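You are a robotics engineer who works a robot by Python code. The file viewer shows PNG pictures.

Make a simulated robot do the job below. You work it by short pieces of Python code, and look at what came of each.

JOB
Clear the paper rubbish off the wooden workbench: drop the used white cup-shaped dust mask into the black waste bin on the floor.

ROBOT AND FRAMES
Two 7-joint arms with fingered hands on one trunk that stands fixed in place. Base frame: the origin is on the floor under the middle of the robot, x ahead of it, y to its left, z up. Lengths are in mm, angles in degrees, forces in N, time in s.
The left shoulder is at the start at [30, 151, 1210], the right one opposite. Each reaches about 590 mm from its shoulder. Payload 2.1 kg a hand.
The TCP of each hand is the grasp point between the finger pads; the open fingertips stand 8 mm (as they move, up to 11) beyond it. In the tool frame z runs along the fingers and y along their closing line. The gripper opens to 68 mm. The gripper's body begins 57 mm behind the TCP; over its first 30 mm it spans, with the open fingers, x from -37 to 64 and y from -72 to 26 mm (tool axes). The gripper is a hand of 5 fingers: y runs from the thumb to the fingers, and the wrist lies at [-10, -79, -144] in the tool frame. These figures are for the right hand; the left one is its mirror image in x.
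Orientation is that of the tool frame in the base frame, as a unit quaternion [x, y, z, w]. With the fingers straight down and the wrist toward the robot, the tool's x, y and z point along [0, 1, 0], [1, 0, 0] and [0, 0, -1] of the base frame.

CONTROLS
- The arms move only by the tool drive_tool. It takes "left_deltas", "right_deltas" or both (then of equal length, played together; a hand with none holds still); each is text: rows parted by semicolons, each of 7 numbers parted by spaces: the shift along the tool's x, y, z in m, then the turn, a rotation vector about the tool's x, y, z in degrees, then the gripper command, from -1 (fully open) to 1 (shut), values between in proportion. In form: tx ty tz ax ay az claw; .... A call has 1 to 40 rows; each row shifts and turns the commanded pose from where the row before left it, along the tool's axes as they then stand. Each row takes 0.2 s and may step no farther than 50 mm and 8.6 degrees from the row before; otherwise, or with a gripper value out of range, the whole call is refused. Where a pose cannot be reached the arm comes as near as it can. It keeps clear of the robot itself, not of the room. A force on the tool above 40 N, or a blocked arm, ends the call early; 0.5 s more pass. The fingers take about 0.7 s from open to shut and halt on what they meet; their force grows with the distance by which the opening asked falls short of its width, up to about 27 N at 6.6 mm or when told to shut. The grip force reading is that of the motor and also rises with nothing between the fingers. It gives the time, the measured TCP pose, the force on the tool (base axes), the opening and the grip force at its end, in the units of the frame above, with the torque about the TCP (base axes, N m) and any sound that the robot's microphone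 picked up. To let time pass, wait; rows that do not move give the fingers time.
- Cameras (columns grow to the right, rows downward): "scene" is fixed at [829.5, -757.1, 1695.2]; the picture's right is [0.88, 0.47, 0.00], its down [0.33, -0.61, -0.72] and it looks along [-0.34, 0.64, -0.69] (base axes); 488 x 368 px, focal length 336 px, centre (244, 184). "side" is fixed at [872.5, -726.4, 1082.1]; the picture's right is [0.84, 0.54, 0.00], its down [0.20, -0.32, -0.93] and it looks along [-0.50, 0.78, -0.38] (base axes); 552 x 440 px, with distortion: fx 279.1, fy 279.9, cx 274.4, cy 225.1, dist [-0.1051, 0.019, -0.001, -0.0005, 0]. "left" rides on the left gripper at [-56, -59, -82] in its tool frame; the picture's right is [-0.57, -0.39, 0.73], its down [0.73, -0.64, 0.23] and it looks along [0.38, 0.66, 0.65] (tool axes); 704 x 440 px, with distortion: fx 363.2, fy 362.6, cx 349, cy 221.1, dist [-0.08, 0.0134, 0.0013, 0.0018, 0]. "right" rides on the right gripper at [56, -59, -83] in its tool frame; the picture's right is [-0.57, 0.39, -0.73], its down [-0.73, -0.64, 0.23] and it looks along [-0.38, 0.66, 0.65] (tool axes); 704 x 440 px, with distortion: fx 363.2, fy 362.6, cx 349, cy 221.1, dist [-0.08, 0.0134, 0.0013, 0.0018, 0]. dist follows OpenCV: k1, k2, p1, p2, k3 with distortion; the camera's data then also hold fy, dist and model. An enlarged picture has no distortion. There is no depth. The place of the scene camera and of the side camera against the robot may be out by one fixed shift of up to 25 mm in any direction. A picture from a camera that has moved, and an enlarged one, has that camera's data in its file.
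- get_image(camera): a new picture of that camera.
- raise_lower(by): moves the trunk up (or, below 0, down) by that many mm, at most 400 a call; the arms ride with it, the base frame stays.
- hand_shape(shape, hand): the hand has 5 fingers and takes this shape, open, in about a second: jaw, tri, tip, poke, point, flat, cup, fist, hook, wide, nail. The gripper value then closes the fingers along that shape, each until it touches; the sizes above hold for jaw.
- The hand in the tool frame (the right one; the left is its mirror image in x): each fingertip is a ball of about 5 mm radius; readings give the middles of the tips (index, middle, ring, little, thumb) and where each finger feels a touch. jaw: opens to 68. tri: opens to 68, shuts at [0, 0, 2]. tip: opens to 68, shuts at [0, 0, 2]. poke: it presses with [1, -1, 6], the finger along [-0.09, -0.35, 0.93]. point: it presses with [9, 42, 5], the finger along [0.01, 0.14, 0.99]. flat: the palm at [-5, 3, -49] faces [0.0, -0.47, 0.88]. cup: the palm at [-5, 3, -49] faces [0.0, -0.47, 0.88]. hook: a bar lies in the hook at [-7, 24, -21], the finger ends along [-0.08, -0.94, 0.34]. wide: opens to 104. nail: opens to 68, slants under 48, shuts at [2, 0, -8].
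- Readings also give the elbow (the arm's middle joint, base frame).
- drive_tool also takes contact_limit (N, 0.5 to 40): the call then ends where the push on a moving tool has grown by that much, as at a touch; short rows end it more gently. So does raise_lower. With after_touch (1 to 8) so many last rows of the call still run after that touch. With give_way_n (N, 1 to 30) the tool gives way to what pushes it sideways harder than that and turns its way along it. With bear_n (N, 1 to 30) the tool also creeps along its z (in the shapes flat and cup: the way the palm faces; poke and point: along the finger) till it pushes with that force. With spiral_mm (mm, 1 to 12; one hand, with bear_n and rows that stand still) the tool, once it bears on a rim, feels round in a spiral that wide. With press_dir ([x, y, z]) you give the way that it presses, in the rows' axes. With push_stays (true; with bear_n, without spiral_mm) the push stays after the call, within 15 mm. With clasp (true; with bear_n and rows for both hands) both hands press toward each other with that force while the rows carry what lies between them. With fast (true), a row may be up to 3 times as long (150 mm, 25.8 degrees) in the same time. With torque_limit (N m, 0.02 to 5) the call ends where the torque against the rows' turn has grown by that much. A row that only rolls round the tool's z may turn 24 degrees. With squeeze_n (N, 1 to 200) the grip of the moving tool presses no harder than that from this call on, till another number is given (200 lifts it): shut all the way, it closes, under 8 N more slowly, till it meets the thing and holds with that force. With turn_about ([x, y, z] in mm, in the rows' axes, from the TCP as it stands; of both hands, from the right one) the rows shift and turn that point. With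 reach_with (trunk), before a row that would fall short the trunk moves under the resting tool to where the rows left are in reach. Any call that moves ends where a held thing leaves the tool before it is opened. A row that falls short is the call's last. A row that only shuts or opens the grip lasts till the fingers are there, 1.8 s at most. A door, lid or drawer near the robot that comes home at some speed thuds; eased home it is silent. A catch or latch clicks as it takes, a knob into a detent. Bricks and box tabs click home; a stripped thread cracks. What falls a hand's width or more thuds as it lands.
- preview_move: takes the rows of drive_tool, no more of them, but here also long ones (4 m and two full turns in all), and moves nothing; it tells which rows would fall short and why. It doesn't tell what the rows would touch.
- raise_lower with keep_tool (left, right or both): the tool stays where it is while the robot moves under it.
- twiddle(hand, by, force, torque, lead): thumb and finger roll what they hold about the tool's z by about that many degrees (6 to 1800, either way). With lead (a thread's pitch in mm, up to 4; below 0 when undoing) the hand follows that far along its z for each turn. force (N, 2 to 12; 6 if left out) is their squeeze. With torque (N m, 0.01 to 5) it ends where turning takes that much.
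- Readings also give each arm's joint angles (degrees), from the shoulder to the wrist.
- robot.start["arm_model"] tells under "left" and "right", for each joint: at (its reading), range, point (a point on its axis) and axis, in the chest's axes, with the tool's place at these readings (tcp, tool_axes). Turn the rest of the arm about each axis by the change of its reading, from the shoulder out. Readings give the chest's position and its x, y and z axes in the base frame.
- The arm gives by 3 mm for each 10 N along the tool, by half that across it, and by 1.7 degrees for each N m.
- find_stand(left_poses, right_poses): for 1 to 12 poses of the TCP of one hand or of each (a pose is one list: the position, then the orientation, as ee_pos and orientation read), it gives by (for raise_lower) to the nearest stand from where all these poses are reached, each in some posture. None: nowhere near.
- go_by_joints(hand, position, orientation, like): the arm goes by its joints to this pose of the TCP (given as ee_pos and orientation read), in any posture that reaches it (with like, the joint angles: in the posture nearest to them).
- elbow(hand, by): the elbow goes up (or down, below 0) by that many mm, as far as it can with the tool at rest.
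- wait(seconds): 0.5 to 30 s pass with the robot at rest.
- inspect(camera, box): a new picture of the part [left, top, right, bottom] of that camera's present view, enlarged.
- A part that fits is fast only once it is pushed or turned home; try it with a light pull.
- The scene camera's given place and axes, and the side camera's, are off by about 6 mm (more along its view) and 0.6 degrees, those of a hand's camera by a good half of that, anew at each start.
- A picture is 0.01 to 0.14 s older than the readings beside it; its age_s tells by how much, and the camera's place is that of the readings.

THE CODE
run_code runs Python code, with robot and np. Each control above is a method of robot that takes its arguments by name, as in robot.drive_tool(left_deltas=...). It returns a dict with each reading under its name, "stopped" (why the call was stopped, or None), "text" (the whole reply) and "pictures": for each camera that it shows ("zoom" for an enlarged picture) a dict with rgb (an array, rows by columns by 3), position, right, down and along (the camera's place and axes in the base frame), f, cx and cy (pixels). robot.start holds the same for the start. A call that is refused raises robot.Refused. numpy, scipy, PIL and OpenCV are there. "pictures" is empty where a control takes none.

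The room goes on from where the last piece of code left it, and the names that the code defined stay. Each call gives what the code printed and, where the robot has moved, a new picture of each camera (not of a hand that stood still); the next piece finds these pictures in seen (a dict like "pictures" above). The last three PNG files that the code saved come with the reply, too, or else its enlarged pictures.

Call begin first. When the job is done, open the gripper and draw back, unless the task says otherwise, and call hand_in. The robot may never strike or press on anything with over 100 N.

Request:
begin()

```text
The code runs in /workdir/runs/start0.
time_s: 0.0
left_ee_pos: [281.4, 324.2, 1215.0]
left_orientation: [0.707, 0.707, -0.001, 0.0]
left_force: [0.2, -0.2, -0.3]
left_torque: [-0.01, -0.02, 0.0]
left_grip_width: 67.7
left_finger_force: 0.1
left_shape: jaw
left_fingertips: [[-4.2, 37.5, 2.1], [6.5, 39.6, 3.0], [17.9, 39.8, 0.0], [27.6, 37.2, -11.6], [-0.3, -39.0, 1.3]]
left_joint angles: [24.3, 89.1, 21.1, 108.3, 90.9, -95.6, 18.1]
left_elbow: [49.1, 369.2, 1226.7]
right_ee_pos: [415.9, -9.9, 1233.6]
right_orientation: [0.706, 0.708, -0.001, 0.0]
right_force: [-0.2, 0.6, 0.5]
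right_torque: [0.03, 0.03, 0.01]
right_grip_width: 68.0
right_finger_force: 0.1
right_shape: jaw
right_fingertips: [[3.9, 38.3, 1.7], [-7.2, 38.7, 2.3], [-18.1, 39.3, 0.4], [-27.3, 36.6, -12.1], [-0.2, -39.2, 0.9]]
right_joint angles: [98.9, 6.4, -50.3, 73.1, 47.7, -109.5, 47.9]
right_elbow: [246.9, -157.0, 1249.5]
trunk travel left (down, up): [-450.0, 454.0]
chest position: [14.6, 1.9, 1210.5]
chest axes: [[0.9988, 0.0003, -0.0499], [-0.0004, 1.0, -0.002], [0.0499, 0.002, 0.9988]]
at 0 s; pictures: scene, right, left, side
```

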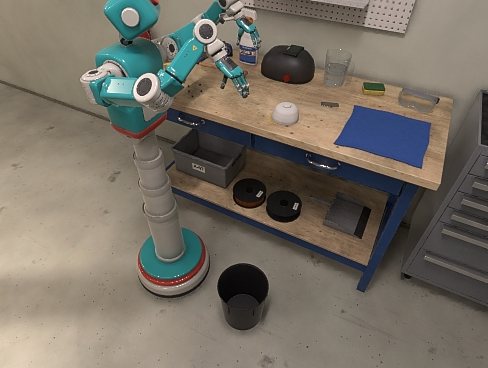

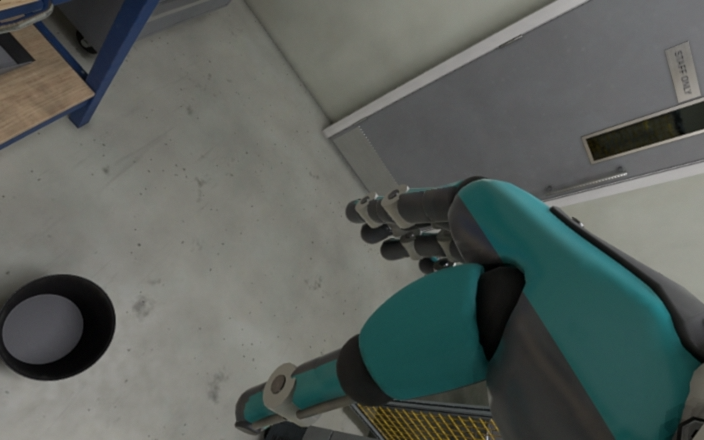

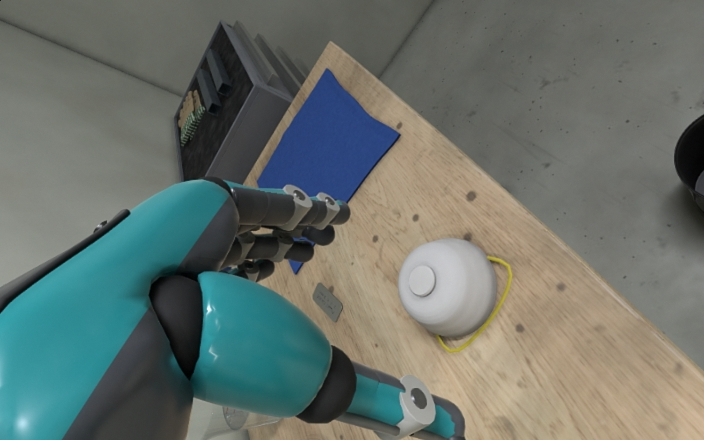

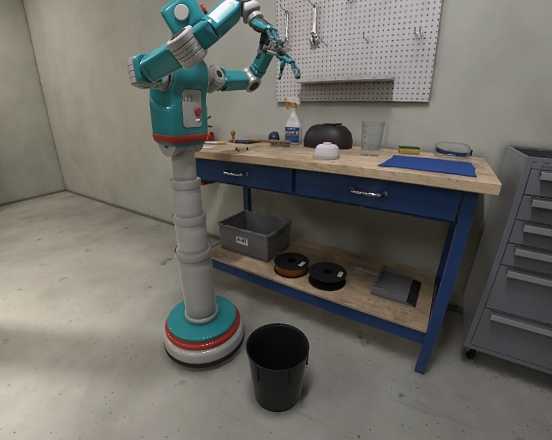

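```python
import numpy as np, cv2
from PIL import Image
print(robot.start.keys())
P=robot.start['pictures']
for k,v in P.items():
    print(k,{a:(np.round(b,4).tolist() if a!='rgb' and not isinstance(b,str) else '') for a,b in v.items()})
print(robot.start['arm_model'])
z1=robot.inspect(camera='scene',box=[230,60,350,150])
z2=robot.inspect(camera='side',box=[280,110,400,190])
z3=robot.inspect(camera='left',box=[360,210,560,370])
```

```text
dict_keys(['stopped', 'text', 'time_s', 'left_ee_pos', 'left_orientation', 'left_force', 'left_torque', 'left_grip_width', 'left_finger_force', 'left_shape', 'left_fingertips', 'left_joint angles', 'left_elbow', 'right_ee_pos', 'right_orientation', 'right_force', 'right_torque', 'right_grip_width', 'right_finger_force', 'right_shape', 'right_fingertips', 'right_joint angles', 'right_elbow', 'trunk travel left (down, up)', 'chest position', 'chest axes', 'pictures', 'arm_model'])
scene {'position': [829.5, -757.1, 1695.2], 'right': [0.8807, 0.4736, 0.0], 'down': [0.3269, -0.6079, -0.7236], 'along': [-0.3427, 0.6373, -0.6902], 'f': 335.6, 'cx': 244.0, 'cy': 184.0, 'age_s': 0.1, 'rgb': ''}
right {'position': [356.1, 45.8, 1315.9], 'right': [0.3886, -0.565, 0.7278], 'down': [-0.6399, -0.7338, -0.2281], 'along': [0.663, -0.3771, -0.6468], 'f': 363.2, 'cx': 349.0, 'cy': 221.1, 'fy': 362.6, 'dist': [-0.08, 0.0134, 0.0013, 0.0018, 0.0], 'model': '', 'age_s': 0.022, 'rgb': ''}
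left {'position': [221.6, 268.0, 1297.0], 'right': [-0.3885, -0.567, -0.7264], 'down': [-0.6418, 0.732, -0.2282], 'along': [0.6611, 0.3776, -0.6483], 'f': 363.2, 'cx': 349.0, 'cy': 221.1, 'fy': 362.6, 'dist': [-0.08, 0.0134, 0.0013, 0.0018, 0.0], 'model': '', 'age_s': 0.039, 'rgb': ''}
side {'position': [872.5, -726.4, 1082.1], 'right': [0.8448, 0.5351, 0.0], 'down': [0.2008, -0.317, -0.9269], 'along': [-0.496, 0.7831, -0.3752], 'f': 279.1, 'cx': 274.4, 'cy': 225.1, 'fy': 279.9, 'dist': [-0.1051, 0.019, -0.001, -0.0005, 0.0], 'model': '', 'age_s': 0.116, 'rgb': ''}
{'left': {'at': [24.31, 89.09, 21.08, 108.32, 90.87, -95.6, 18.05], 'range': [[-66.0, 170.0], [-23.0, 147.0], [-147.0, 147.0], [2.0, 144.0], [-164.0, 164.0], [-115.0, 115.0], [-172.0, 172.0]], 'point': [[15.5, 89.3, 0.3], [15.5, 148.4, 0.4], [15.9, 214.0, -0.4], [34.6, 366.9, 15.8], [83.1, 371.0, 65.2], [173.9, 328.5, 158.7], [209.2, 328.7, 116.6]], 'axis': [[0.0001, -1.0, -0.002], [0.9098, -0.0007, 0.415], [-0.0065, -0.9999, 0.0124], [0.7144, -0.0133, -0.6996], [-0.6622, 0.3101, -0.6822], [-0.2368, -0.9503, -0.2022], [-0.643, -0.0027, 0.7659]], 'slides': [False, False, False, False, False, False, False], 'tcp': [260.5, 319.1, 19.2], 'tool_axes': [[-0.0006, 1.0, 0.0031], [0.9986, 0.0004, 0.0526], [0.0526, 0.0031, -0.9986]]}, 'right': {'at': [98.88, 6.39, -50.27, 73.14, 47.71, -109.5, 47.88], 'range': [[-66.0, 170.0], [-23.0, 147.0], [-147.0, 147.0], [2.0, 144.0], [-164.0, 164.0], [-115.0, 115.0], [-172.0, 172.0]], 'point': [[15.5, -94.1, -0.1], [15.5, -153.3, -0.2], [79.8, -160.6, 10.1], [229.4, -158.3, 50.4], [270.7, -121.6, 92.3], [307.5, -25.9, 183.3], [342.9, -25.8, 141.2]], 'axis': [[0.0001, -1.0, -0.002], [0.158, 0.002, -0.9874], [0.9813, -0.1116, 0.1568], [-0.1918, -0.6368, 0.7468], [0.2687, 0.6978, 0.664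], [0.5693, -0.6711, 0.4749], [0.6427, 0.003, -0.7661]], 'slides': [False, False, False, False, False, False, False], 'tcp': [394.1, -15.5, 43.9], 'tool_axes': [[-0.0015, 1.0, 0.0027], [0.9986, 0.0013, 0.0522], [0.0522, 0.0028, -0.9986]]}}
at 0 s; pictures: 002_zoom.png, 003_zoom.png, 004_zoom.png
```

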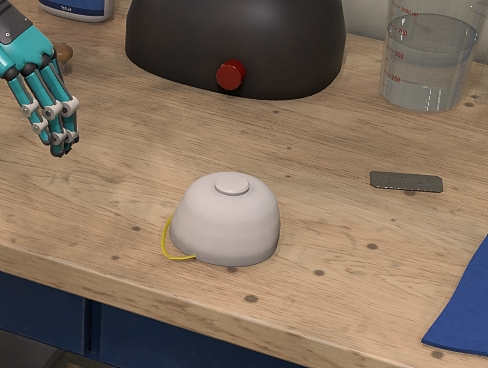

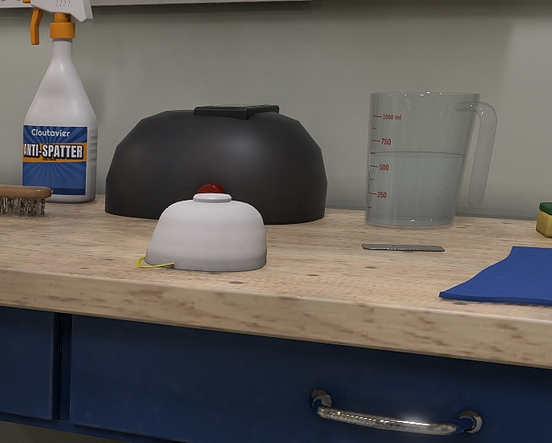

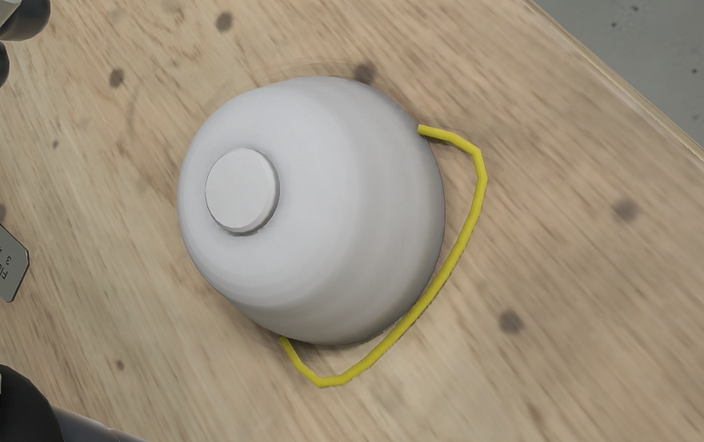

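```python
def ray(p,u,v):
    K=np.array([[p['f'],0,p['cx']],[0,p.get('fy',p['f']),p['cy']],[0,0,1.]])
    d=np.array(p.get('dist',[0]*5),float)
    x,y=cv2.undistortPoints(np.array([[[u,v]]],float),K,d)[0,0]
    r=x*np.array(p['right'])+y*np.array(p['down'])+np.array(p['along'])
    return np.array(p['position'],float), r/np.linalg.norm(r)
def tri(*rs):
    A=np.zeros((3,3));b=np.zeros(3)
    for o,d in rs:
        M=np.eye(3)-np.outer(d,d);A+=M;b+=M@o
    X=np.linalg.solve(A,b)
    return X,[round(float(np.linalg.norm(np.cross(X-o,d))),1) for o,d in rs]
def onz(p,u,v,z):
    o,d=ray(p,u,v);return o+d*(z-o[2])/d[2]
def proj(p,X):
    X=np.atleast_2d(X).astype(float)-np.array(p['position'])
    R=np.array([p['right'],p['down'],p['along']])
    K=np.array([[p['f'],0,p['cx']],[0,p.get('fy',p['f']),p['cy']],[0,0,1.]])
    return cv2.projectPoints(X@R.T,np.zeros(3),np.zeros(3),K,np.array(p.get('dist',[0]*5),float))[0][:,0]
Z1,Z2,Z3=[z['pictures']['zoom'] for z in (z1,z2,z3)]
print('valve',tri(ray(Z1,232,183),ray(Z2,212,196),ray(Z3,241,190)))
print('valve',tri(ray(Z1,232,183),ray(Z3,241,190)))
print('strap1',tri(ray(Z1,196,257),ray(Z2,174,265),ray(Z3,420,130)))
print('knot',tri(ray(Z1,251,299),ray(Z3,627,209)))
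print('knot2',tri(ray(Z1,231,269),ray(Z3,365,73)))
print('knot3',tri(ray(Z1,318,272),ray(Z3,224,21)))
print('cloth corner',tri(ray(Z1,423,342),ray(Z2,440,295),ray(P['left'],400,135)))
z4=robot.inspect(camera='scene',box=[190,245,310,335])
z5=robot.inspect(camera='side',box=[215,310,345,420])
z6=robot.inspect(camera='right',box=[0,250,220,390])
```

```text
valve (array([407.53967324, 419.69330315, 968.0575169 ]), [7.1, 5.7, 2.3])
valve (array([404.1317354 , 414.78604361, 974.46578096]), [2.6, 2.6])
strap1 (array([398.40877169, 361.94898202, 910.16863889]), [7.6, 5.3, 3.5])
knot (array([397.70397451, 368.14736474, 837.94569799]), [55.8, 55.8])
knot2 (array([433.71145305, 360.38648015, 912.83892701]), [4.2, 4.2])
knot3 (array([512.48664176, 396.91174549, 912.39053481]), [3.1, 3.1])
cloth corner (array([645.10975687, 336.41948127, 907.16291555]), [5.7, 5.0, 1.2])
at 0 s; pictures: 005_zoom.png, 006_zoom.png, 007_zoom.png
```

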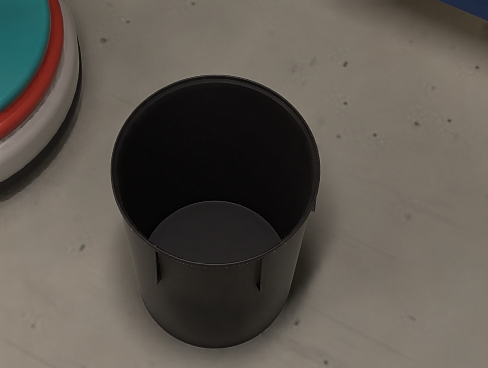

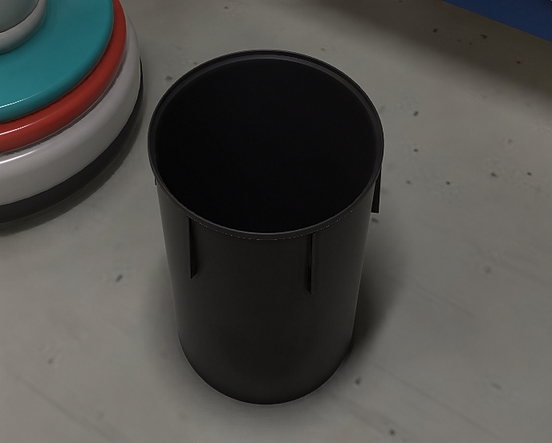

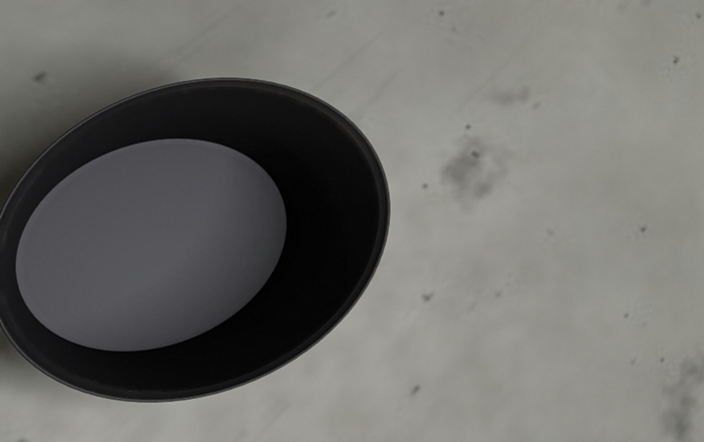

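```python
Z4,Z5,Z6=[z['pictures']['zoom'] for z in (z4,z5,z6)]
from scipy.optimize import least_squares
rim={'scene':(Z4,[(215,75),(111,168),(320,168),(215,265),(145,101),(287,101),(145,239),(290,236)]),
'side':(Z5,[(266,50),(148,140),(383,140),(266,236),(185,75),(348,75),(185,210),(345,210)]),
'right':(Z6,[(228,78),(390,208),(145,402),(330,105),(330,327),(60,135),(40,372)])}
def circfit(pts):
    pts=np.array(pts)[:,:2]
    r=least_squares(lambda q:np.linalg.norm(pts-q[:2],axis=1)-q[2],[*pts.mean(0),100])
    return np.round(r.x,1),round(float(np.std(r.fun)),1)
for z in (280,300,320,340,360):
    print(z,[ (k,circfit([onz(p,u,v,z) for u,v in uv])) for k,(p,uv) in rim.items()])
print('floor', circfit([onz(Z6,u,v,5) for u,v in [(180,138),(286,222),(120,351),(16,265),(240,153),(230,315),(70,175)]]))
# mask base
for z in (905,910,915):
    print(z,'left',circfit([onz(Z3,u,v,z) for u,v in [(444,215),(436,160),(436,260),(410,305),(380,333),(335,345)]]),
    'scene',circfit([onz(Z1,u,v,z) for u,v in [(170,237),(196,259),(228,266),(260,262),(277,248),(280,232)]]))
print([onz(Z3,u,v,970).round(1) for u,v in [(241,148),(241,232),(206,190),(276,190)]])
print([onz(P['left'],u,v,910).round(1) for u,v in [(333,42),(704,372),(500,186)]])
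print([onz(P['scene'],u,v,910).round(1) for u,v in [(440,184),(453,100),(175,108)]])
```

```text
280 [('scene', (array([445.4, -52.2, 118.7]), 0.4)), ('side', (array([463. , -56.8, 118.4]), 1.0)), ('right', (array([463.3, -48.7, 117.9]), 0.7))]
300 [('scene', (array([450.8, -62.2, 117. ]), 0.4)), ('side', (array([473.2, -73.5, 115.5]), 1.0)), ('right', (array([461.3, -46.9, 115.7]), 0.7))]
320 [('scene', (array([456.3, -72.1, 115.3]), 0.4)), ('side', (array([483.4, -90.2, 112.5]), 1.0)), ('right', (array([459.2, -45.1, 113.4]), 0.7))]
340 [('scene', (array([461.7, -82.1, 113.6]), 0.4)), ('side', (array([ 493.6, -106.9,  109.6]), 0.9)), ('right', (array([457.1, -43.3, 111.1]), 0.7))]
360 [('scene', (array([467.1, -92.1, 112. ]), 0.4)), ('side', (array([ 503.8, -123.6,  106.6]), 0.9)), ('right', (array([455.1, -41.4, 108.8]), 0.7))]
floor (array([464.6, -51.3,  95. ]), 0.5)
905 left (array([413.2, 423.5,  60.2]), 0.3) scene (array([397.8, 422.5,  58.5]), 0.9)
910 left (array([410.7, 421.5,  59.4]), 0.3) scene (array([400.5, 415.1,  58.2]), 0.9)
915 left (array([408.3, 419.6,  58.6]), 0.3) scene (array([403.3, 407.6,  57.8]), 0.9)
[array([422.4, 408.2, 970. ]), array([396. , 429.6, 970. ]), array([420.8, 432.3, 970. ]), array([397.9, 406.6, 970. ])]
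[array([997.7, 294.1, 910. ]), array([212. , 295.3, 910. ]), array([454.5, 295.8, 910. ])]
[array([1024.8,  282.6,  910. ]), array([1020.7,  915.5,  910. ]), array([-62.3, 253.8, 910. ])]
at 0 s; pictures: none, as the robot has not moved
```

```python
z7=robot.inspect(camera='side',box=[304,133,350,168])
Z7=z7['pictures']['zoom']
z8=robot.inspect(camera='scene',box=[262,94,310,132])
Z8=z8['pictures']['zoom']
z9=robot.inspect(camera='scene',box=[130,0,480,200])
```

```text
at 0 s; pictures: 008_zoom.png, 009_zoom.png, 010_zoom.png
```

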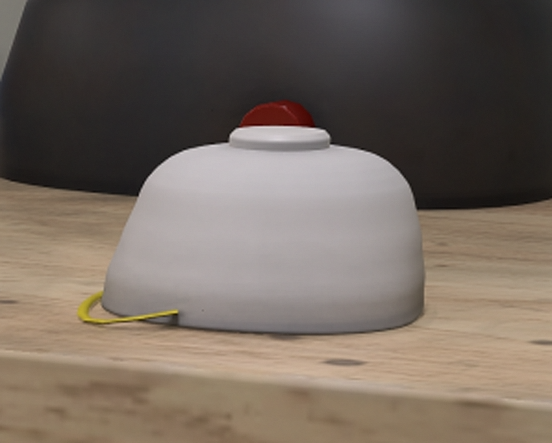

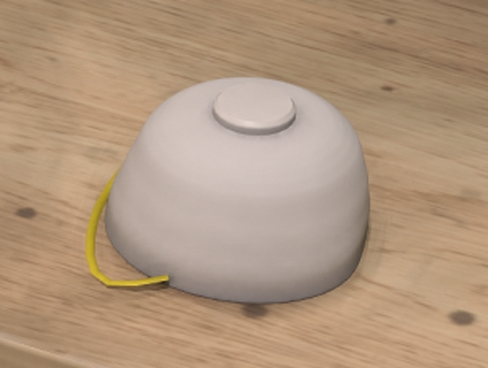

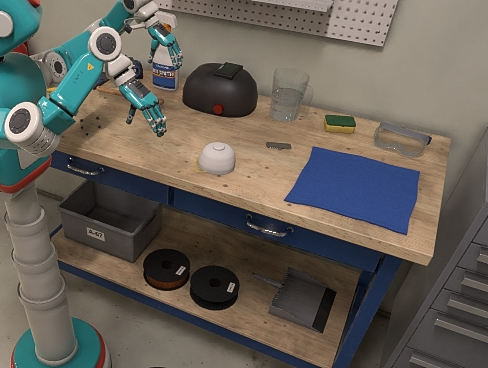

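```python
from scipy.spatial.transform import Rotation as Rot
def onplane(p,u,v,C):
    o,d=ray(p,u,v); n=np.array(C)-o; n[2]=0; n/=np.linalg.norm(n)
    X=o+d*((np.array(C)-o)@n)/(d@n)
    t=np.array([n[1],-n[0],0])
    return round(float((X-C)@t),1),round(float(X[2]),1)
C=np.array([410,420,910.])
for uv in [(102,300),(108,270),(123,235),(138,197),(150,175),(170,157),(195,147),(229,142),(230,133),(330,135),(330,145),(365,150),(390,164),(408,185),(417,212),(421,250),(425,285),(424,312)]:
    print(uv,onplane(Z7,*uv,C))
S=dict(robot.start)
def upd(r):
    global S
    S.update({k:v for k,v in r.items() if k not in('pictures',)})
    return r
def pose(h): return np.array(S[h+'_ee_pos'],float),Rot.from_quat(S[h+'_orientation'])
def Rdown(yaw=0,tilt=0):
    R0=Rot.from_matrix(np.array([[0,1,0],[1,0,0],[0,0,-1.]]).T)
    return Rot.from_euler('z',yaw,degrees=True)*R0*Rot.from_euler('x',tilt,degrees=True)
def rows(h,pos,R=None,g=-1,step=25,ang=6,start=None,n=None):
    p0,R0=start if start is not None else pose(h)
    pos=np.array(pos,float); R=R0 if R is None else R
    rv=(R0.inv()*R).as_rotvec()
    if n is None: n=max(1,int(np.ceil(max(np.linalg.norm(pos-p0)/step,np.degrees(np.linalg.norm(rv))/ang))))
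    out=[]
    for i in range(n):
        Ri=R0*Rot.from_rotvec(rv*i/n)
        d=Ri.inv().apply((pos-p0)/n)/1000
        out.append(' '.join('%.5f'%x for x in [*d,*np.degrees(rv/n),g]))
    return out
def show(r,h='left'):
    print('t',r.get('time_s'),'stop',r.get('stopped'))
    for k in ('ee_pos','orientation','force','torque','grip_width','finger_force','joint angles','elbow'):
        print(' ',k,r.get(h+'_'+k))
    print('  chest',r.get('chest position'),r.get('trunk travel left (down, up)'))
def go(h,pos,R=None,g=-1,step=25,ang=6,**kw):
    r=upd(robot.drive_tool(**{h+'_deltas':';'.join(rows(h,pos,R,g,step,ang))},**kw)); show(r,h); return r
def prev(h,pos,R=None,g=-1,step=25,ang=6):
    print(robot.preview_move(**{h+'_deltas':';'.join(rows(h,pos,R,g,step,ang))})['text'])
prev('left',[330,400,1080],Rdown(0))
prev('left',[410,420,960],Rdown(0))
prev('left',[410,420,960],Rdown(45))
for z in (450,500,550,600):
  for yaw in (0,-30,-60):
    print(z,yaw,robot.find_stand(left_poses=[[462,-50,z,*Rdown(yaw).as_quat()]])['text'])
```

```text
(102, 300) (-57.6, 904.9)
(108, 270) (-55.9, 915.7)
(123, 235) (-51.1, 928.4)
(138, 197) (-46.4, 942.0)
(150, 175) (-42.5, 949.8)
(170, 157) (-35.7, 956.3)
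(195, 147) (-27.0, 959.9)
(229, 142) (-15.0, 961.9)
(230, 133) (-14.8, 965.0)
(330, 135) (20.5, 964.9)
(330, 145) (20.8, 961.5)
(365, 150) (33.2, 960.0)
(390, 164) (42.4, 955.3)
(408, 185) (49.3, 948.1)
(417, 212) (53.3, 938.8)
(421, 250) (55.8, 925.5)
(425, 285) (58.3, 913.2)
(424, 312) (58.8, 903.6)
every row is in reach
left fingertips at the last pose, as now bent (base frame): [[365.0, 395.0, 1078.0], [366.0, 406.0, 1077.0], [366.0, 417.0, 1080.0], [364.0, 427.0, 1092.0], [288.0, 399.0, 1079.0]]
every row is in reach
left fingertips at the last pose, as now bent (base frame): [[445.0, 415.0, 959.0], [446.0, 426.0, 958.0], [446.0, 437.0, 961.0], [444.0, 447.0, 973.0], [368.0, 419.0, 959.0]]
every row is in reach
left fingertips at the last pose, as now bent (base frame): [[437.0, 443.0, 958.0], [430.0, 452.0, 957.0], [422.0, 459.0, 960.0], [414.0, 465.0, 972.0], [380.0, 392.0, 959.0]]
450 0 by: None
450 -30 by: None
450 -60 by: None
500 0 by: -400.0
500 -30 by: -400.0
500 -60 by: None
550 0 by: -400.0
550 -30 by: -400.0
550 -60 by: -400.0
600 0 by: -400.0
600 -30 by: -300.0
600 -60 by: None
at 0 s; pictures: scene, side
```

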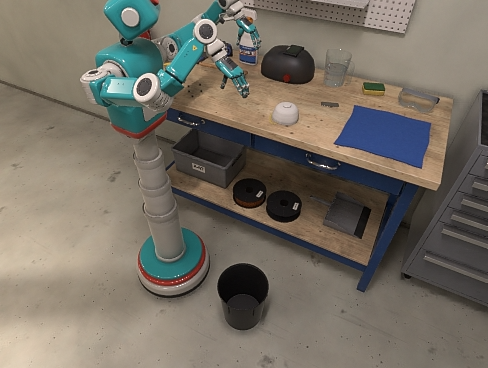

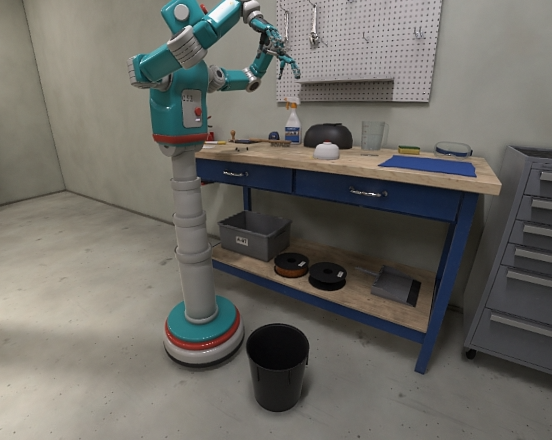

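```python
r=upd(robot.hand_shape(shape='wide',hand='left')); print(r['text'])
r=go('left',[335,400,1080],Rdown(0))
print(r['left_fingertips'])
V1=r['pictures'].get('left')
```

```text
time_s: 0.9
left_ee_pos: [281.2, 324.1, 1214.7]
left_orientation: [0.707, 0.707, -0.001, 0.0]
left_force: [-0.1, -0.6, -0.8]
left_torque: [0.03, -0.01, 0.03]
left_grip_width: 102.7
left_finger_force: 0.1
left_shape: wide
left_fingertips: [[-3.8, 56.7, -9.6], [6.8, 55.8, -7.5], [18.2, 55.1, -9.5], [29.6, 50.7, -24.4], [-0.1, -54.1, -9.7]]
left_joint angles: [24.4, 88.9, 21.1, 108.4, 90.7, -95.9, 18.1]
left_elbow: [50.6, 368.2, 1220.2]
right_ee_pos: [415.4, -9.9, 1234.1]
right_orientation: [0.706, 0.708, -0.001, 0.0]
right_force: [0.8, -0.2, -0.5]
right_torque: [0.0, 0.0, -0.01]
right_grip_width: 68.0
right_finger_force: 0.1
right_shape: jaw
right_fingertips: [[3.9, 38.3, 1.7], [-7.2, 38.7, 2.3], [-18.1, 39.3, 0.4], [-27.3, 36.6, -12.1], [-0.2, -39.2, 0.9]]
right_joint angles: [98.9, 6.4, -50.2, 73.1, 47.8, -109.6, 47.8]
right_elbow: [246.5, -157.3, 1247.3]
trunk travel left (down, up): [-450.0, 454.0]
chest position: [14.6, 1.9, 1210.5]
chest axes: [[0.9988, -0.0002, -0.0499], [0.0001, 1.0, -0.002], [0.0499, 0.002, 0.9988]]
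t 2.9 stop None
  ee_pos [331.6, 400.8, 1079.1]
  orientation [0.707, 0.707, -0.002, 0.0]
  force [0.0, -0.5, 0.3]
  torque [0.01, -0.02, -0.01]
  grip_width 102.9
  finger_force 0.0
  joint angles [15.8, 67.9, 16.7, 87.9, 69.9, -81.0, -8.3]
  elbow [73.1, 355.5, 1140.4]
  chest [15.0, 2.2, 1210.5] [-450.0, 454.0]
[[-3.6, 56.8, -10.2], [7.4, 57.0, -8.5], [17.9, 57.5, -11.7], [30.8, 51.8, -26.1], [0.2, -56.2, -10.9]]
at 3 s; pictures: scene, left, side
```

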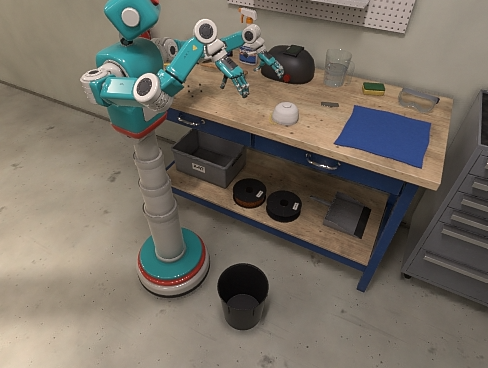

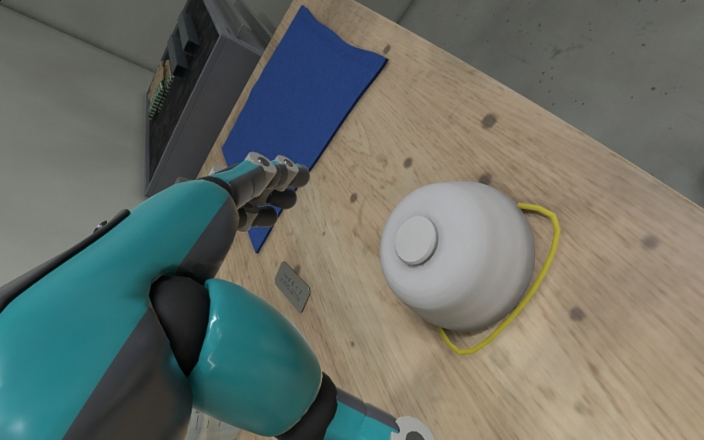

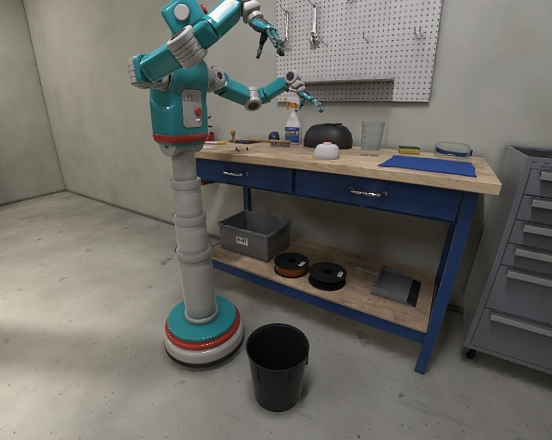

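```python
r=upd(robot.wait(seconds=0.5)); show(r)
V1=robot.get_image(camera='left')['pictures']['left']
A1=robot.inspect(camera='left',box=[340,160,600,370])['pictures']['zoom']
r=go('left',[400,440,1070],Rdown(35))
r=upd(robot.wait(seconds=0.5)); show(r)
V2=robot.get_image(camera='left')['pictures']['left']
print(proj(V2,[[410,420,940]]))
u,v=proj(V2,[[410,420,940]])[0]
A2=robot.inspect(camera='left',box=[int(max(0,u-140)),int(max(0,v-120)),int(min(704,u+140)),int(min(440,v+120))])['pictures']['zoom']
```

```text
t 3.4 stop None
  ee_pos [331.4, 401.0, 1078.9]
  orientation [0.707, 0.707, -0.001, 0.0]
  force [0.2, 0.3, -0.3]
  torque [0.0, -0.05, 0.01]
  grip_width 102.9
  finger_force 0.1
  joint angles [15.7, 67.8, 16.9, 87.9, 69.9, -80.9, -8.3]
  elbow [73.1, 355.5, 1140.4]
  chest [14.9, 2.1, 1210.5] [-450.0, 454.0]
t 5.7 stop None
  ee_pos [399.1, 437.1, 1070.5]
  orientation [0.463, 0.886, 0.004, -0.001]
  force [-0.6, 0.0, 0.1]
  torque [0.01, -0.02, 0.0]
  grip_width 102.9
  finger_force 0.0
  joint angles [53.3, 55.9, -13.6, 64.4, 37.2, -78.8, 18.1]
  elbow [143.7, 327.5, 1148.2]
  chest [15.2, 3.3, 1212.2] [-450.0, 454.0]
t 6.2 stop None
  ee_pos [399.3, 437.1, 1070.5]
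  orientation [0.463, 0.886, 0.004, -0.001]
  force [0.5, -0.2, -0.3]
  torque [0.01, 0.0, -0.02]
  grip_width 102.9
  finger_force 0.1
  joint angles [53.4, 55.9, -13.6, 64.3, 37.2, -78.8, 18.1]
  elbow [143.7, 327.5, 1148.2]
  chest [15.3, 3.3, 1212.2] [-450.0, 454.0]
[[558.87514679 291.47499243]]
at 6 s; pictures: scene, left, side, 032_zoom.png, 036_zoom.png
```

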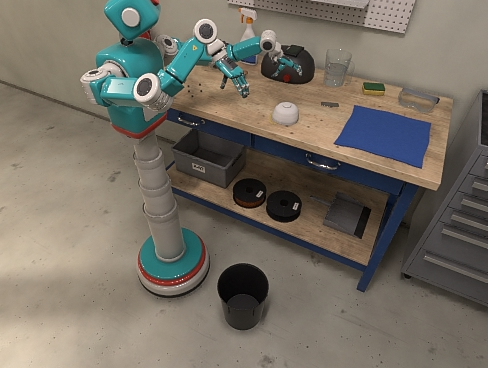

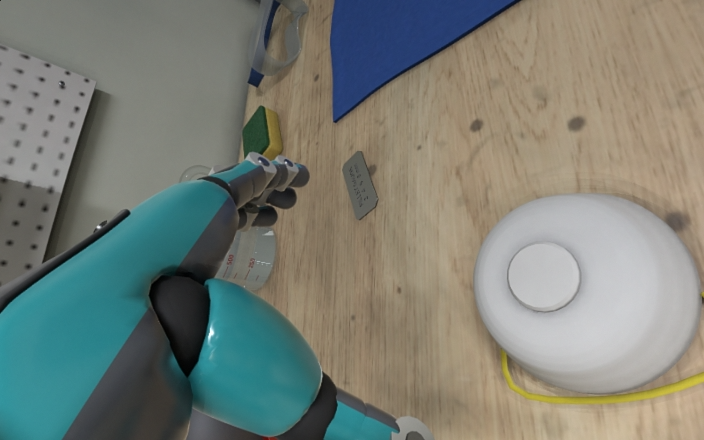

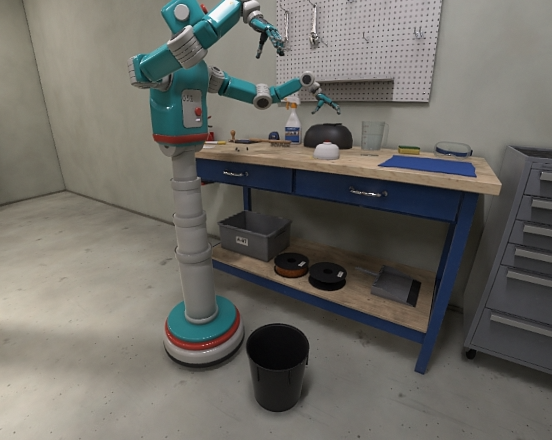

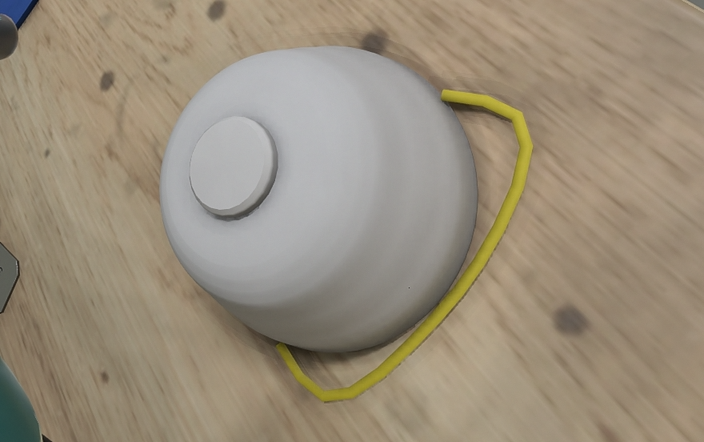

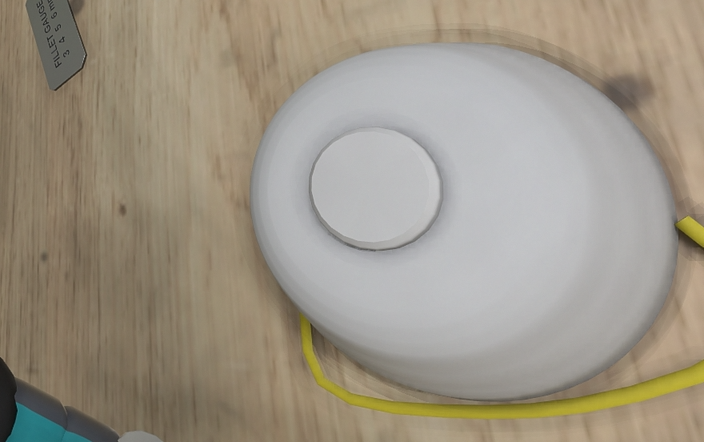

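```python
valve={'Z3':(Z3,[(241,148),(241,232),(206,190),(276,190)]),
'A1':(A1,[(237,116),(226,216),(190,172),(273,160)]),
'A2':(A2,[(373,127),(378,249),(311,186),(441,191)])}
for z in (960,965,970,975):
    print(z,[(k,circfit([onz(p,u,v,z) for u,v in uv])) for k,(p,uv) in valve.items()])
print('knot a',tri(ray(Z3,365,73),ray(A1,374,42),ray(A2,625,92)))
print('knot b',tri(ray(Z3,224,21),ray(A1,216,10),ray(V2,576,123)))
print('knot c',tri(ray(Z3,116,77),ray(A1,107,81),ray(V2,476,125)))
print('knot d',tri(ray(Z3,119,365),ray(A1,104,377),ray(A2,122,210)))
print('strap end',tri(ray(Z3,420,130),ray(A1,444,95),ray(A2,682,222)))
# top-down rectified views at several heights
def rect(p,z,c=(410,420),half=90,s=3):
    xs=np.arange(-half*s,half*s)/s
    Y,X=np.meshgrid(c[1]-xs,c[0]-xs)
    pts=np.stack([X.ravel(),Y.ravel(),np.full(X.size,z)],1)
    uv=proj(p,pts).reshape(X.shape+(2,)).astype(np.float32)
    return cv2.remap(np.array(p['rgb']),uv[...,0],uv[...,1],cv2.INTER_LINEAR)
ims=[rect(p,910) for p in (V1,V2)]
for im in ims:
    cv2.circle(im,(270,270),59*3,(255,0,0),1); cv2.drawMarker(im,(270,270),(255,0,0))
Image.fromarray(np.hstack(ims)).save('rect.png')
```

```text
960 [('Z3', (array([415.3, 423.9,  17.6]), 0.1)), ('A1', (array([417.3, 425.2,  17.9]), 0.0)), ('A2', (array([416.1, 420.8,  17.6]), 0.0))]
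965 [('Z3', (array([412.4, 421.6,  17.4]), 0.1)), ('A1', (array([413.8, 423.3,  17.5]), 0.0)), ('A2', (array([415.2, 419.1,  17.2]), 0.0))]
970 [('Z3', (array([409.5, 419.3,  17.1]), 0.1)), ('A1', (array([410.2, 421.3,  17. ]), 0.0)), ('A2', (array([414.3, 417.5,  16.7]), 0.0))]
975 [('Z3', (array([406.6, 417. ,  16.9]), 0.1)), ('A1', (array([406.7, 419.4,  16.6]), 0.0)), ('A2', (array([413.4, 415.8,  16.2]), 0.0))]
knot a (array([444.53351886, 365.68282558, 902.92000011]), [1.2, 1.4, 1.6])
knot b (array([524.0341278 , 402.4941913 , 903.15125569]), [1.0, 1.7, 2.0])
knot c (array([557.47159281, 474.5597176 , 901.35926177]), [0.9, 1.5, 1.9])
knot d (array([430.32358173, 566.1410361 , 899.88696938]), [0.9, 1.7, 2.2])
strap end (array([404.9564411 , 363.08256073, 907.33455133]), [1.4, 1.4, 2.0])
at 6 s; pictures: rect.png
```

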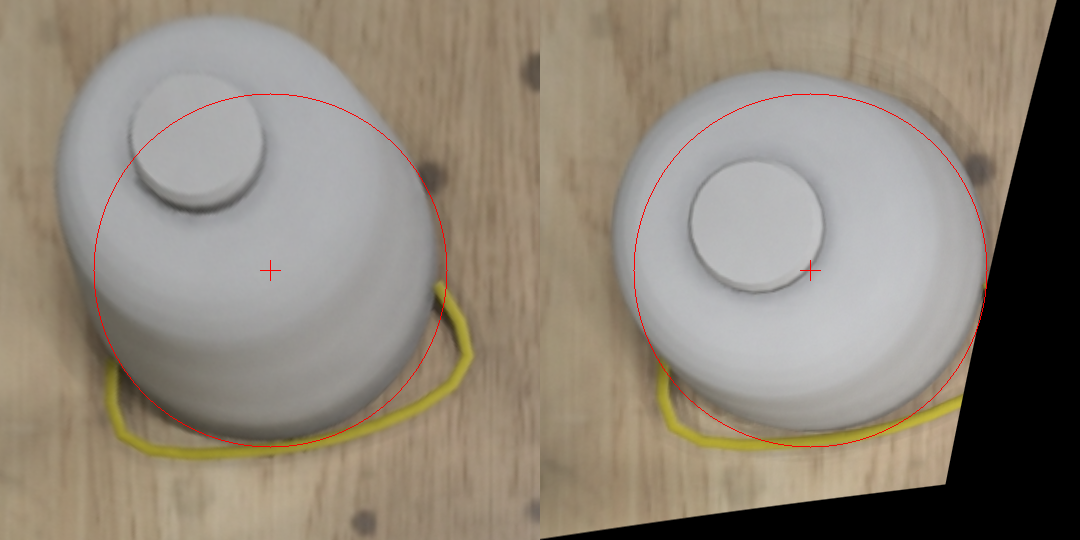

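```python
from scipy.spatial import ConvexHull
def sil(p,seed):
    im=np.array(p['rgb']).astype(np.uint8)
    f=cv2.GaussianBlur(im,(0,0),1).astype(float)
    m=((f[...,0]-f[...,2])/(f.sum(2)/3+1)<0.10)&(f.mean(2)>60)
    m=cv2.morphologyEx(m.astype(np.uint8),cv2.MORPH_OPEN,np.ones((7,7),np.uint8))
    n,l=cv2.connectedComponents(m); m=(l==l[seed[1],seed[0]]).astype(np.uint8)
    c=max(cv2.findContours(m,cv2.RETR_EXTERNAL,cv2.CHAIN_APPROX_NONE)[0],key=len)[:,0]
    return c.astype(float)
views=[(Z3,sil(Z3,(320,200))),(A1,sil(A1,(320,200))),(A2,sil(A2,(500,200)))]
angs=np.linspace(0,2*np.pi,48,endpoint=False); D=np.stack([np.cos(angs),np.sin(angs)],1)
hs=np.array([0,10,23,36,45,52,55.5,57]); r0=np.array([58,57,53.5,50,46,39,30,18.])
def model(q):
    cx,cy,z0,e1,e2,sh=q[:6]; rr=r0+q[6:14]
    t=np.linspace(0,2*np.pi,120,endpoint=False)
    k=1+e1*np.cos(2*t)+e2*np.sin(2*t)
    return np.concatenate([np.stack([cx+r*k*np.cos(t),cy+r*k*np.sin(t),np.full_like(t,z0+h*sh)],1) for h,r in zip(hs,rr)])
def res(q):
    M=model(q);out=[]
    for i,(p,c) in enumerate(views):
        uv=proj(p,M+np.r_[q[14+2*i:16+2*i],0]); sc=np.linalg.norm(np.array([415,422,930])-p['position'])/p['f']
        out+=list(((uv@D.T).max(0)-(c@D.T).max(0))*sc)
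    return np.r_[out,q[6:14]*0.3,q[14:]*0.3,(q[2]-902)*0.5,(q[5]-1)*20]
fit=least_squares(res,np.r_[415,422,902,0,0,1,np.zeros(14)],loss='soft_l1',x_scale='jac')
q=fit.x;print(q.round(3),np.std(fit.fun)); print(list(zip((q[2]+hs*q[5]).round(1),(r0+q[6:14]).round(1))))
print('ellip',np.hypot(q[3],q[4]),'long axis',np.degrees(np.arctan2(q[4],q[3]))/2)
ims=[]
for i,(p,c) in enumerate(views):
    im=np.array(p['rgb']).astype(np.uint8).copy()
    for u,v in proj(p,model(q)+np.r_[q[14+2*i:16+2*i],0]): cv2.circle(im,(int(u),int(v)),1,(255,0,0),-1)
    cv2.polylines(im,[c.astype(np.int32)],True,(0,0,255),1); ims.append(im[:440])
Image.fromarray(np.vstack(ims)).save('fit.png')
```

```text
[ 4.15748e+02  4.21177e+02  9.02642e+02 -1.50000e-02  2.80000e-02
  9.78000e-01 -2.17600e+00 -2.07000e-01  0.00000e+00  1.16500e+00
 -9.90000e-02  2.20000e-02  0.00000e+00  0.00000e+00 -4.58000e-01
 -3.19000e-01  1.42200e+00  9.53000e-01 -5.58000e-01 -2.15900e+00] 1.3894933326134908
[(np.float64(902.6), np.float64(55.8)), (np.float64(912.4), np.float64(56.8)), (np.float64(925.1), np.float64(53.5)), (np.float64(937.9), np.float64(51.2)), (np.float64(946.7), np.float64(45.9)), (np.float64(953.5), np.float64(39.0)), (np.float64(956.9), np.float64(30.0)), (np.float64(958.4), np.float64(18.0))]
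ellip 0.03195638495998803 long axis 58.8612662937131
at 6 s; pictures: fit.png
```

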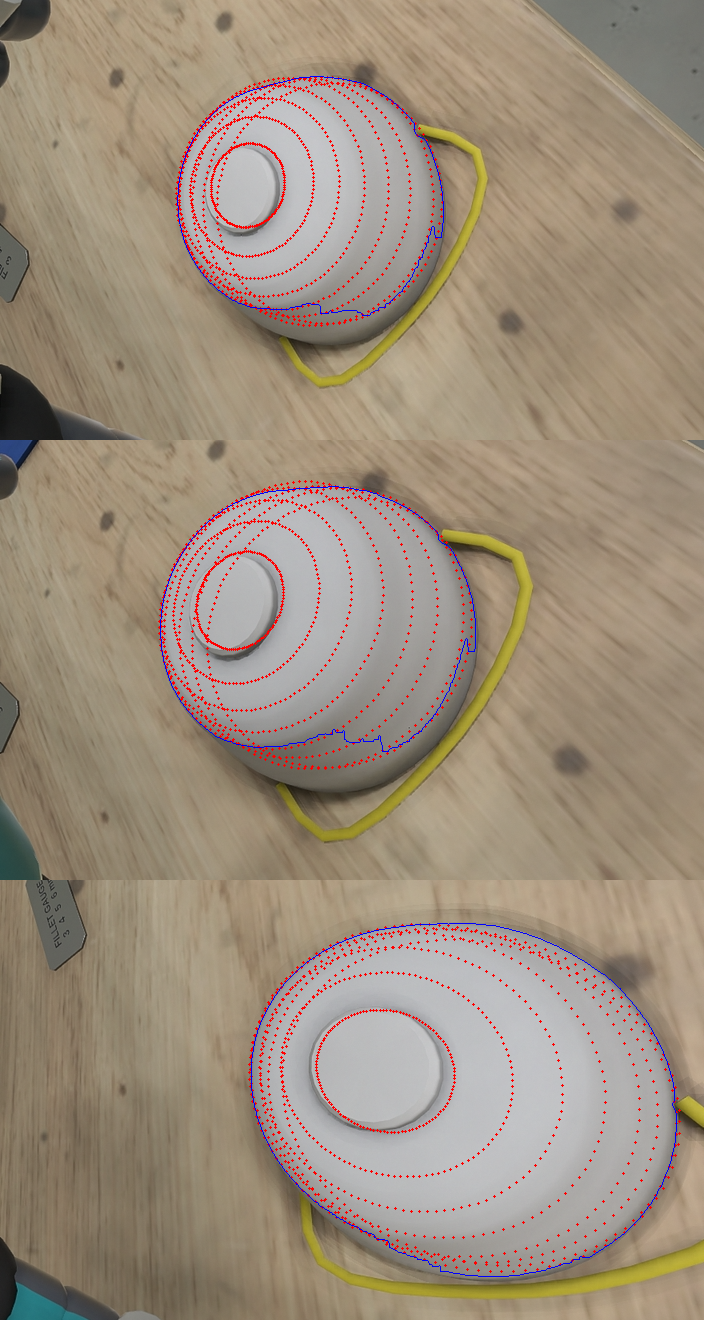

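```python
RG=Rdown(22)
MC=np.array([415,422,0.])
def tcp_for(z): 
    p=MC-RG.apply([2.5,0.3,0]); p[2]=z; return p
r=go('left',tcp_for(1000),RG)
r=go('left',tcp_for(965),RG,step=10)
r=upd(robot.wait(seconds=0.5)); show(r); print(tcp_for(965), r['left_fingertips'])
def tips(h='left'):
    p,R=pose(h); return (p+R.apply(np.array(S[h+'_fingertips']))).round(1)
print(tips())
a=robot.inspect(camera='side',box=[290,105,365,165])
b=robot.inspect(camera='scene',box=[245,70,325,130])
```

```text
t 7.3 stop None
  ee_pos [416.1, 420.4, 1000.6]
  orientation [0.558, 0.83, -0.002, 0.002]
  force [0.8, -0.6, -0.2]
  torque [-0.03, 0.0, -0.01]
  grip_width 102.9
  finger_force 0.1
  joint angles [47.1, 50.5, -13.4, 55.4, 43.4, -64.2, 3.8]
  elbow [148.3, 316.0, 1127.1]
  chest [15.3, 3.2, 1212.2] [-450.0, 454.0]
t 8.7 stop None
  ee_pos [416.1, 419.3, 964.5]
  orientation [0.561, 0.828, 0.0, -0.002]
  force [0.1, 1.3, -0.2]
  torque [-0.02, 0.01, 0.0]
  grip_width 102.9
  finger_force 0.0
  joint angles [45.8, 47.2, -14.0, 48.6, 42.9, -57.1, 0.6]
  elbow [152.9, 307.6, 1115.0]
  chest [15.4, 3.1, 1212.2] [-450.0, 454.0]
t 9.2 stop None
  ee_pos [416.0, 419.3, 964.6]
  orientation [0.561, 0.828, 0.0, -0.002]
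  force [0.2, 0.6, 0.1]
  torque [0.0, 0.0, 0.02]
  grip_width 102.9
  finger_force 0.1
  joint angles [45.8, 47.2, -14.0, 48.6, 42.9, -57.1, 0.6]
  elbow [152.9, 307.6, 1115.0]
  chest [15.4, 3.1, 1212.2] [-450.0, 454.0]
[415.65836133 419.56965839 965.        ] [[-3.6, 56.8, -10.2], [7.4, 57.0, -8.5], [17.9, 57.5, -11.7], [30.8, 51.8, -26.1], [0.2, -56.2, -10.9]]
[[470.1 437.  974.7]
 [466.2 447.3 973. ]
 [462.8 457.2 976.2]
 [452.8 467.1 990.7]
 [363.8 398.6 975.6]]
at 9 s; pictures: scene, left, side, 041_zoom.png, 042_zoom.png
```

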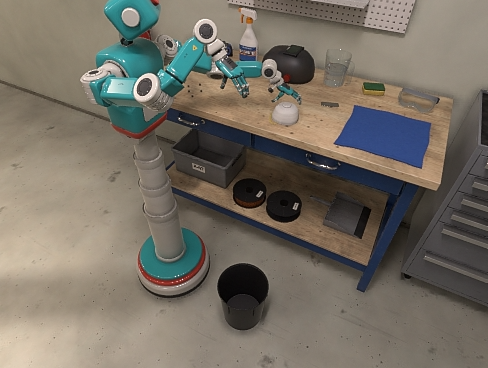

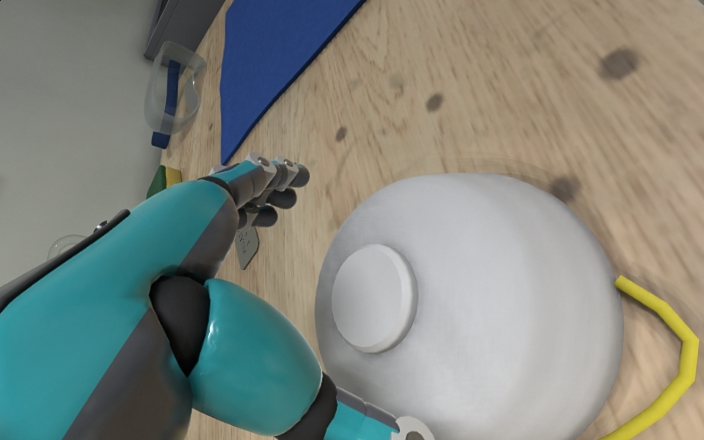

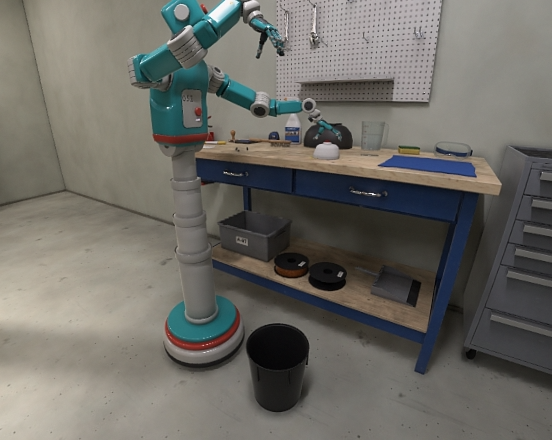

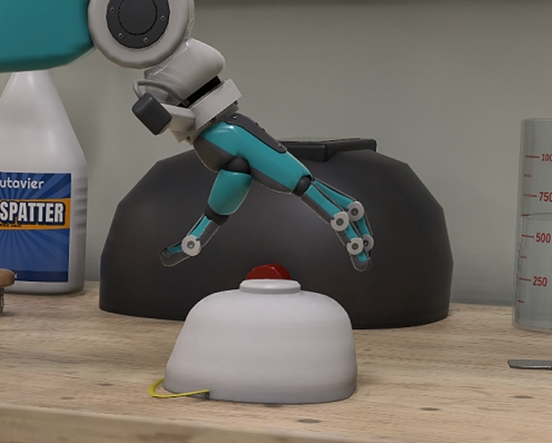

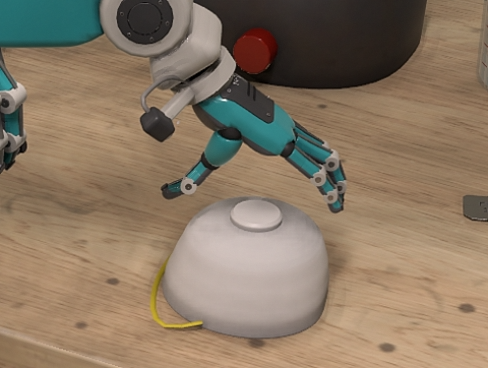

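```python
V3=robot.get_image(camera='left')['pictures']['left']
vv=[(370,244),(332,297),(372,350),(411,298),(345,256),(400,262),(345,337),(399,333)]
for z in (958,960,962,964): print(z,circfit([onz(V3,u,v,z) for u,v in vv]),circfit([onz(A1,u,v,z) for u,v in valve['A1'][1]]),circfit([onz(A2,u,v,z) for u,v in valve['A2'][1]]))
r=go('left',tcp_for(995),RG,step=15)
r=upd(robot.hand_shape(shape='nail',hand='left'))
g45=1-2*46/68
r=upd(robot.drive_tool(left_deltas=';'.join(['0 0 0 0 0 0 %.3f'%g45]*3))); show(r); print(r['left_fingertips']); print(tips())
a=robot.inspect(camera='side',box=[290,105,365,165])
```

```text
958 (array([417.6, 426.1,  18.3]), 0.6) (array([418.7, 426. ,  18.1]), 0.0) (array([416.4, 421.5,  17.8]), 0.0)
960 (array([416.8, 424.3,  17.8]), 0.6) (array([417.3, 425.2,  17.9]), 0.0) (array([416.1, 420.8,  17.6]), 0.0)
962 (array([416. , 422.5,  17.4]), 0.5) (array([415.9, 424.5,  17.7]), 0.0) (array([415.7, 420.1,  17.4]), 0.0)
964 (array([415.2, 420.7,  17. ]), 0.5) (array([414.5, 423.7,  17.6]), 0.0) (array([415.4, 419.5,  17.3]), 0.0)
t 10.2 stop None
  ee_pos [416.1, 418.2, 996.0]
  orientation [0.557, 0.83, 0.0, 0.001]
  force [0.1, 0.2, 0.2]
  torque [-0.02, 0.03, -0.01]
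  grip_width 102.9
  finger_force 0.0
  joint angles [46.5, 49.8, -13.3, 54.9, 42.8, -63.2, 3.8]
  elbow [148.7, 315.3, 1123.7]
  chest [15.3, 3.2, 1212.2] [-450.0, 454.0]
t 12.5 stop None
  ee_pos [415.8, 418.6, 995.8]
  orientation [0.558, 0.83, 0.0, 0.001]
  force [0.6, 0.4, -0.6]
  torque [0.01, 0.02, 0.01]
  grip_width 47.1
  finger_force 0.0
  joint angles [46.5, 49.9, -13.2, 54.8, 42.9, -63.1, 3.6]
  elbow [148.7, 315.3, 1123.7]
  chest [15.3, 3.2, 1212.2] [-450.0, 454.0]
[[0.1, 27.2, -6.6], [5.6, -2.0, -31.7], [17.7, -4.6, -35.8], [23.4, -4.8, -40.4], [-0.1, -27.5, -7.8]]
[[ 440.9  429.  1002.4]
 [ 411.8  423.1 1027.5]
 [ 404.8  433.3 1031.6]
 [ 402.5  438.5 1036.2]
 [ 390.4  408.1 1003.6]]
at 13 s; pictures: scene, left, side, 048_zoom.png
```

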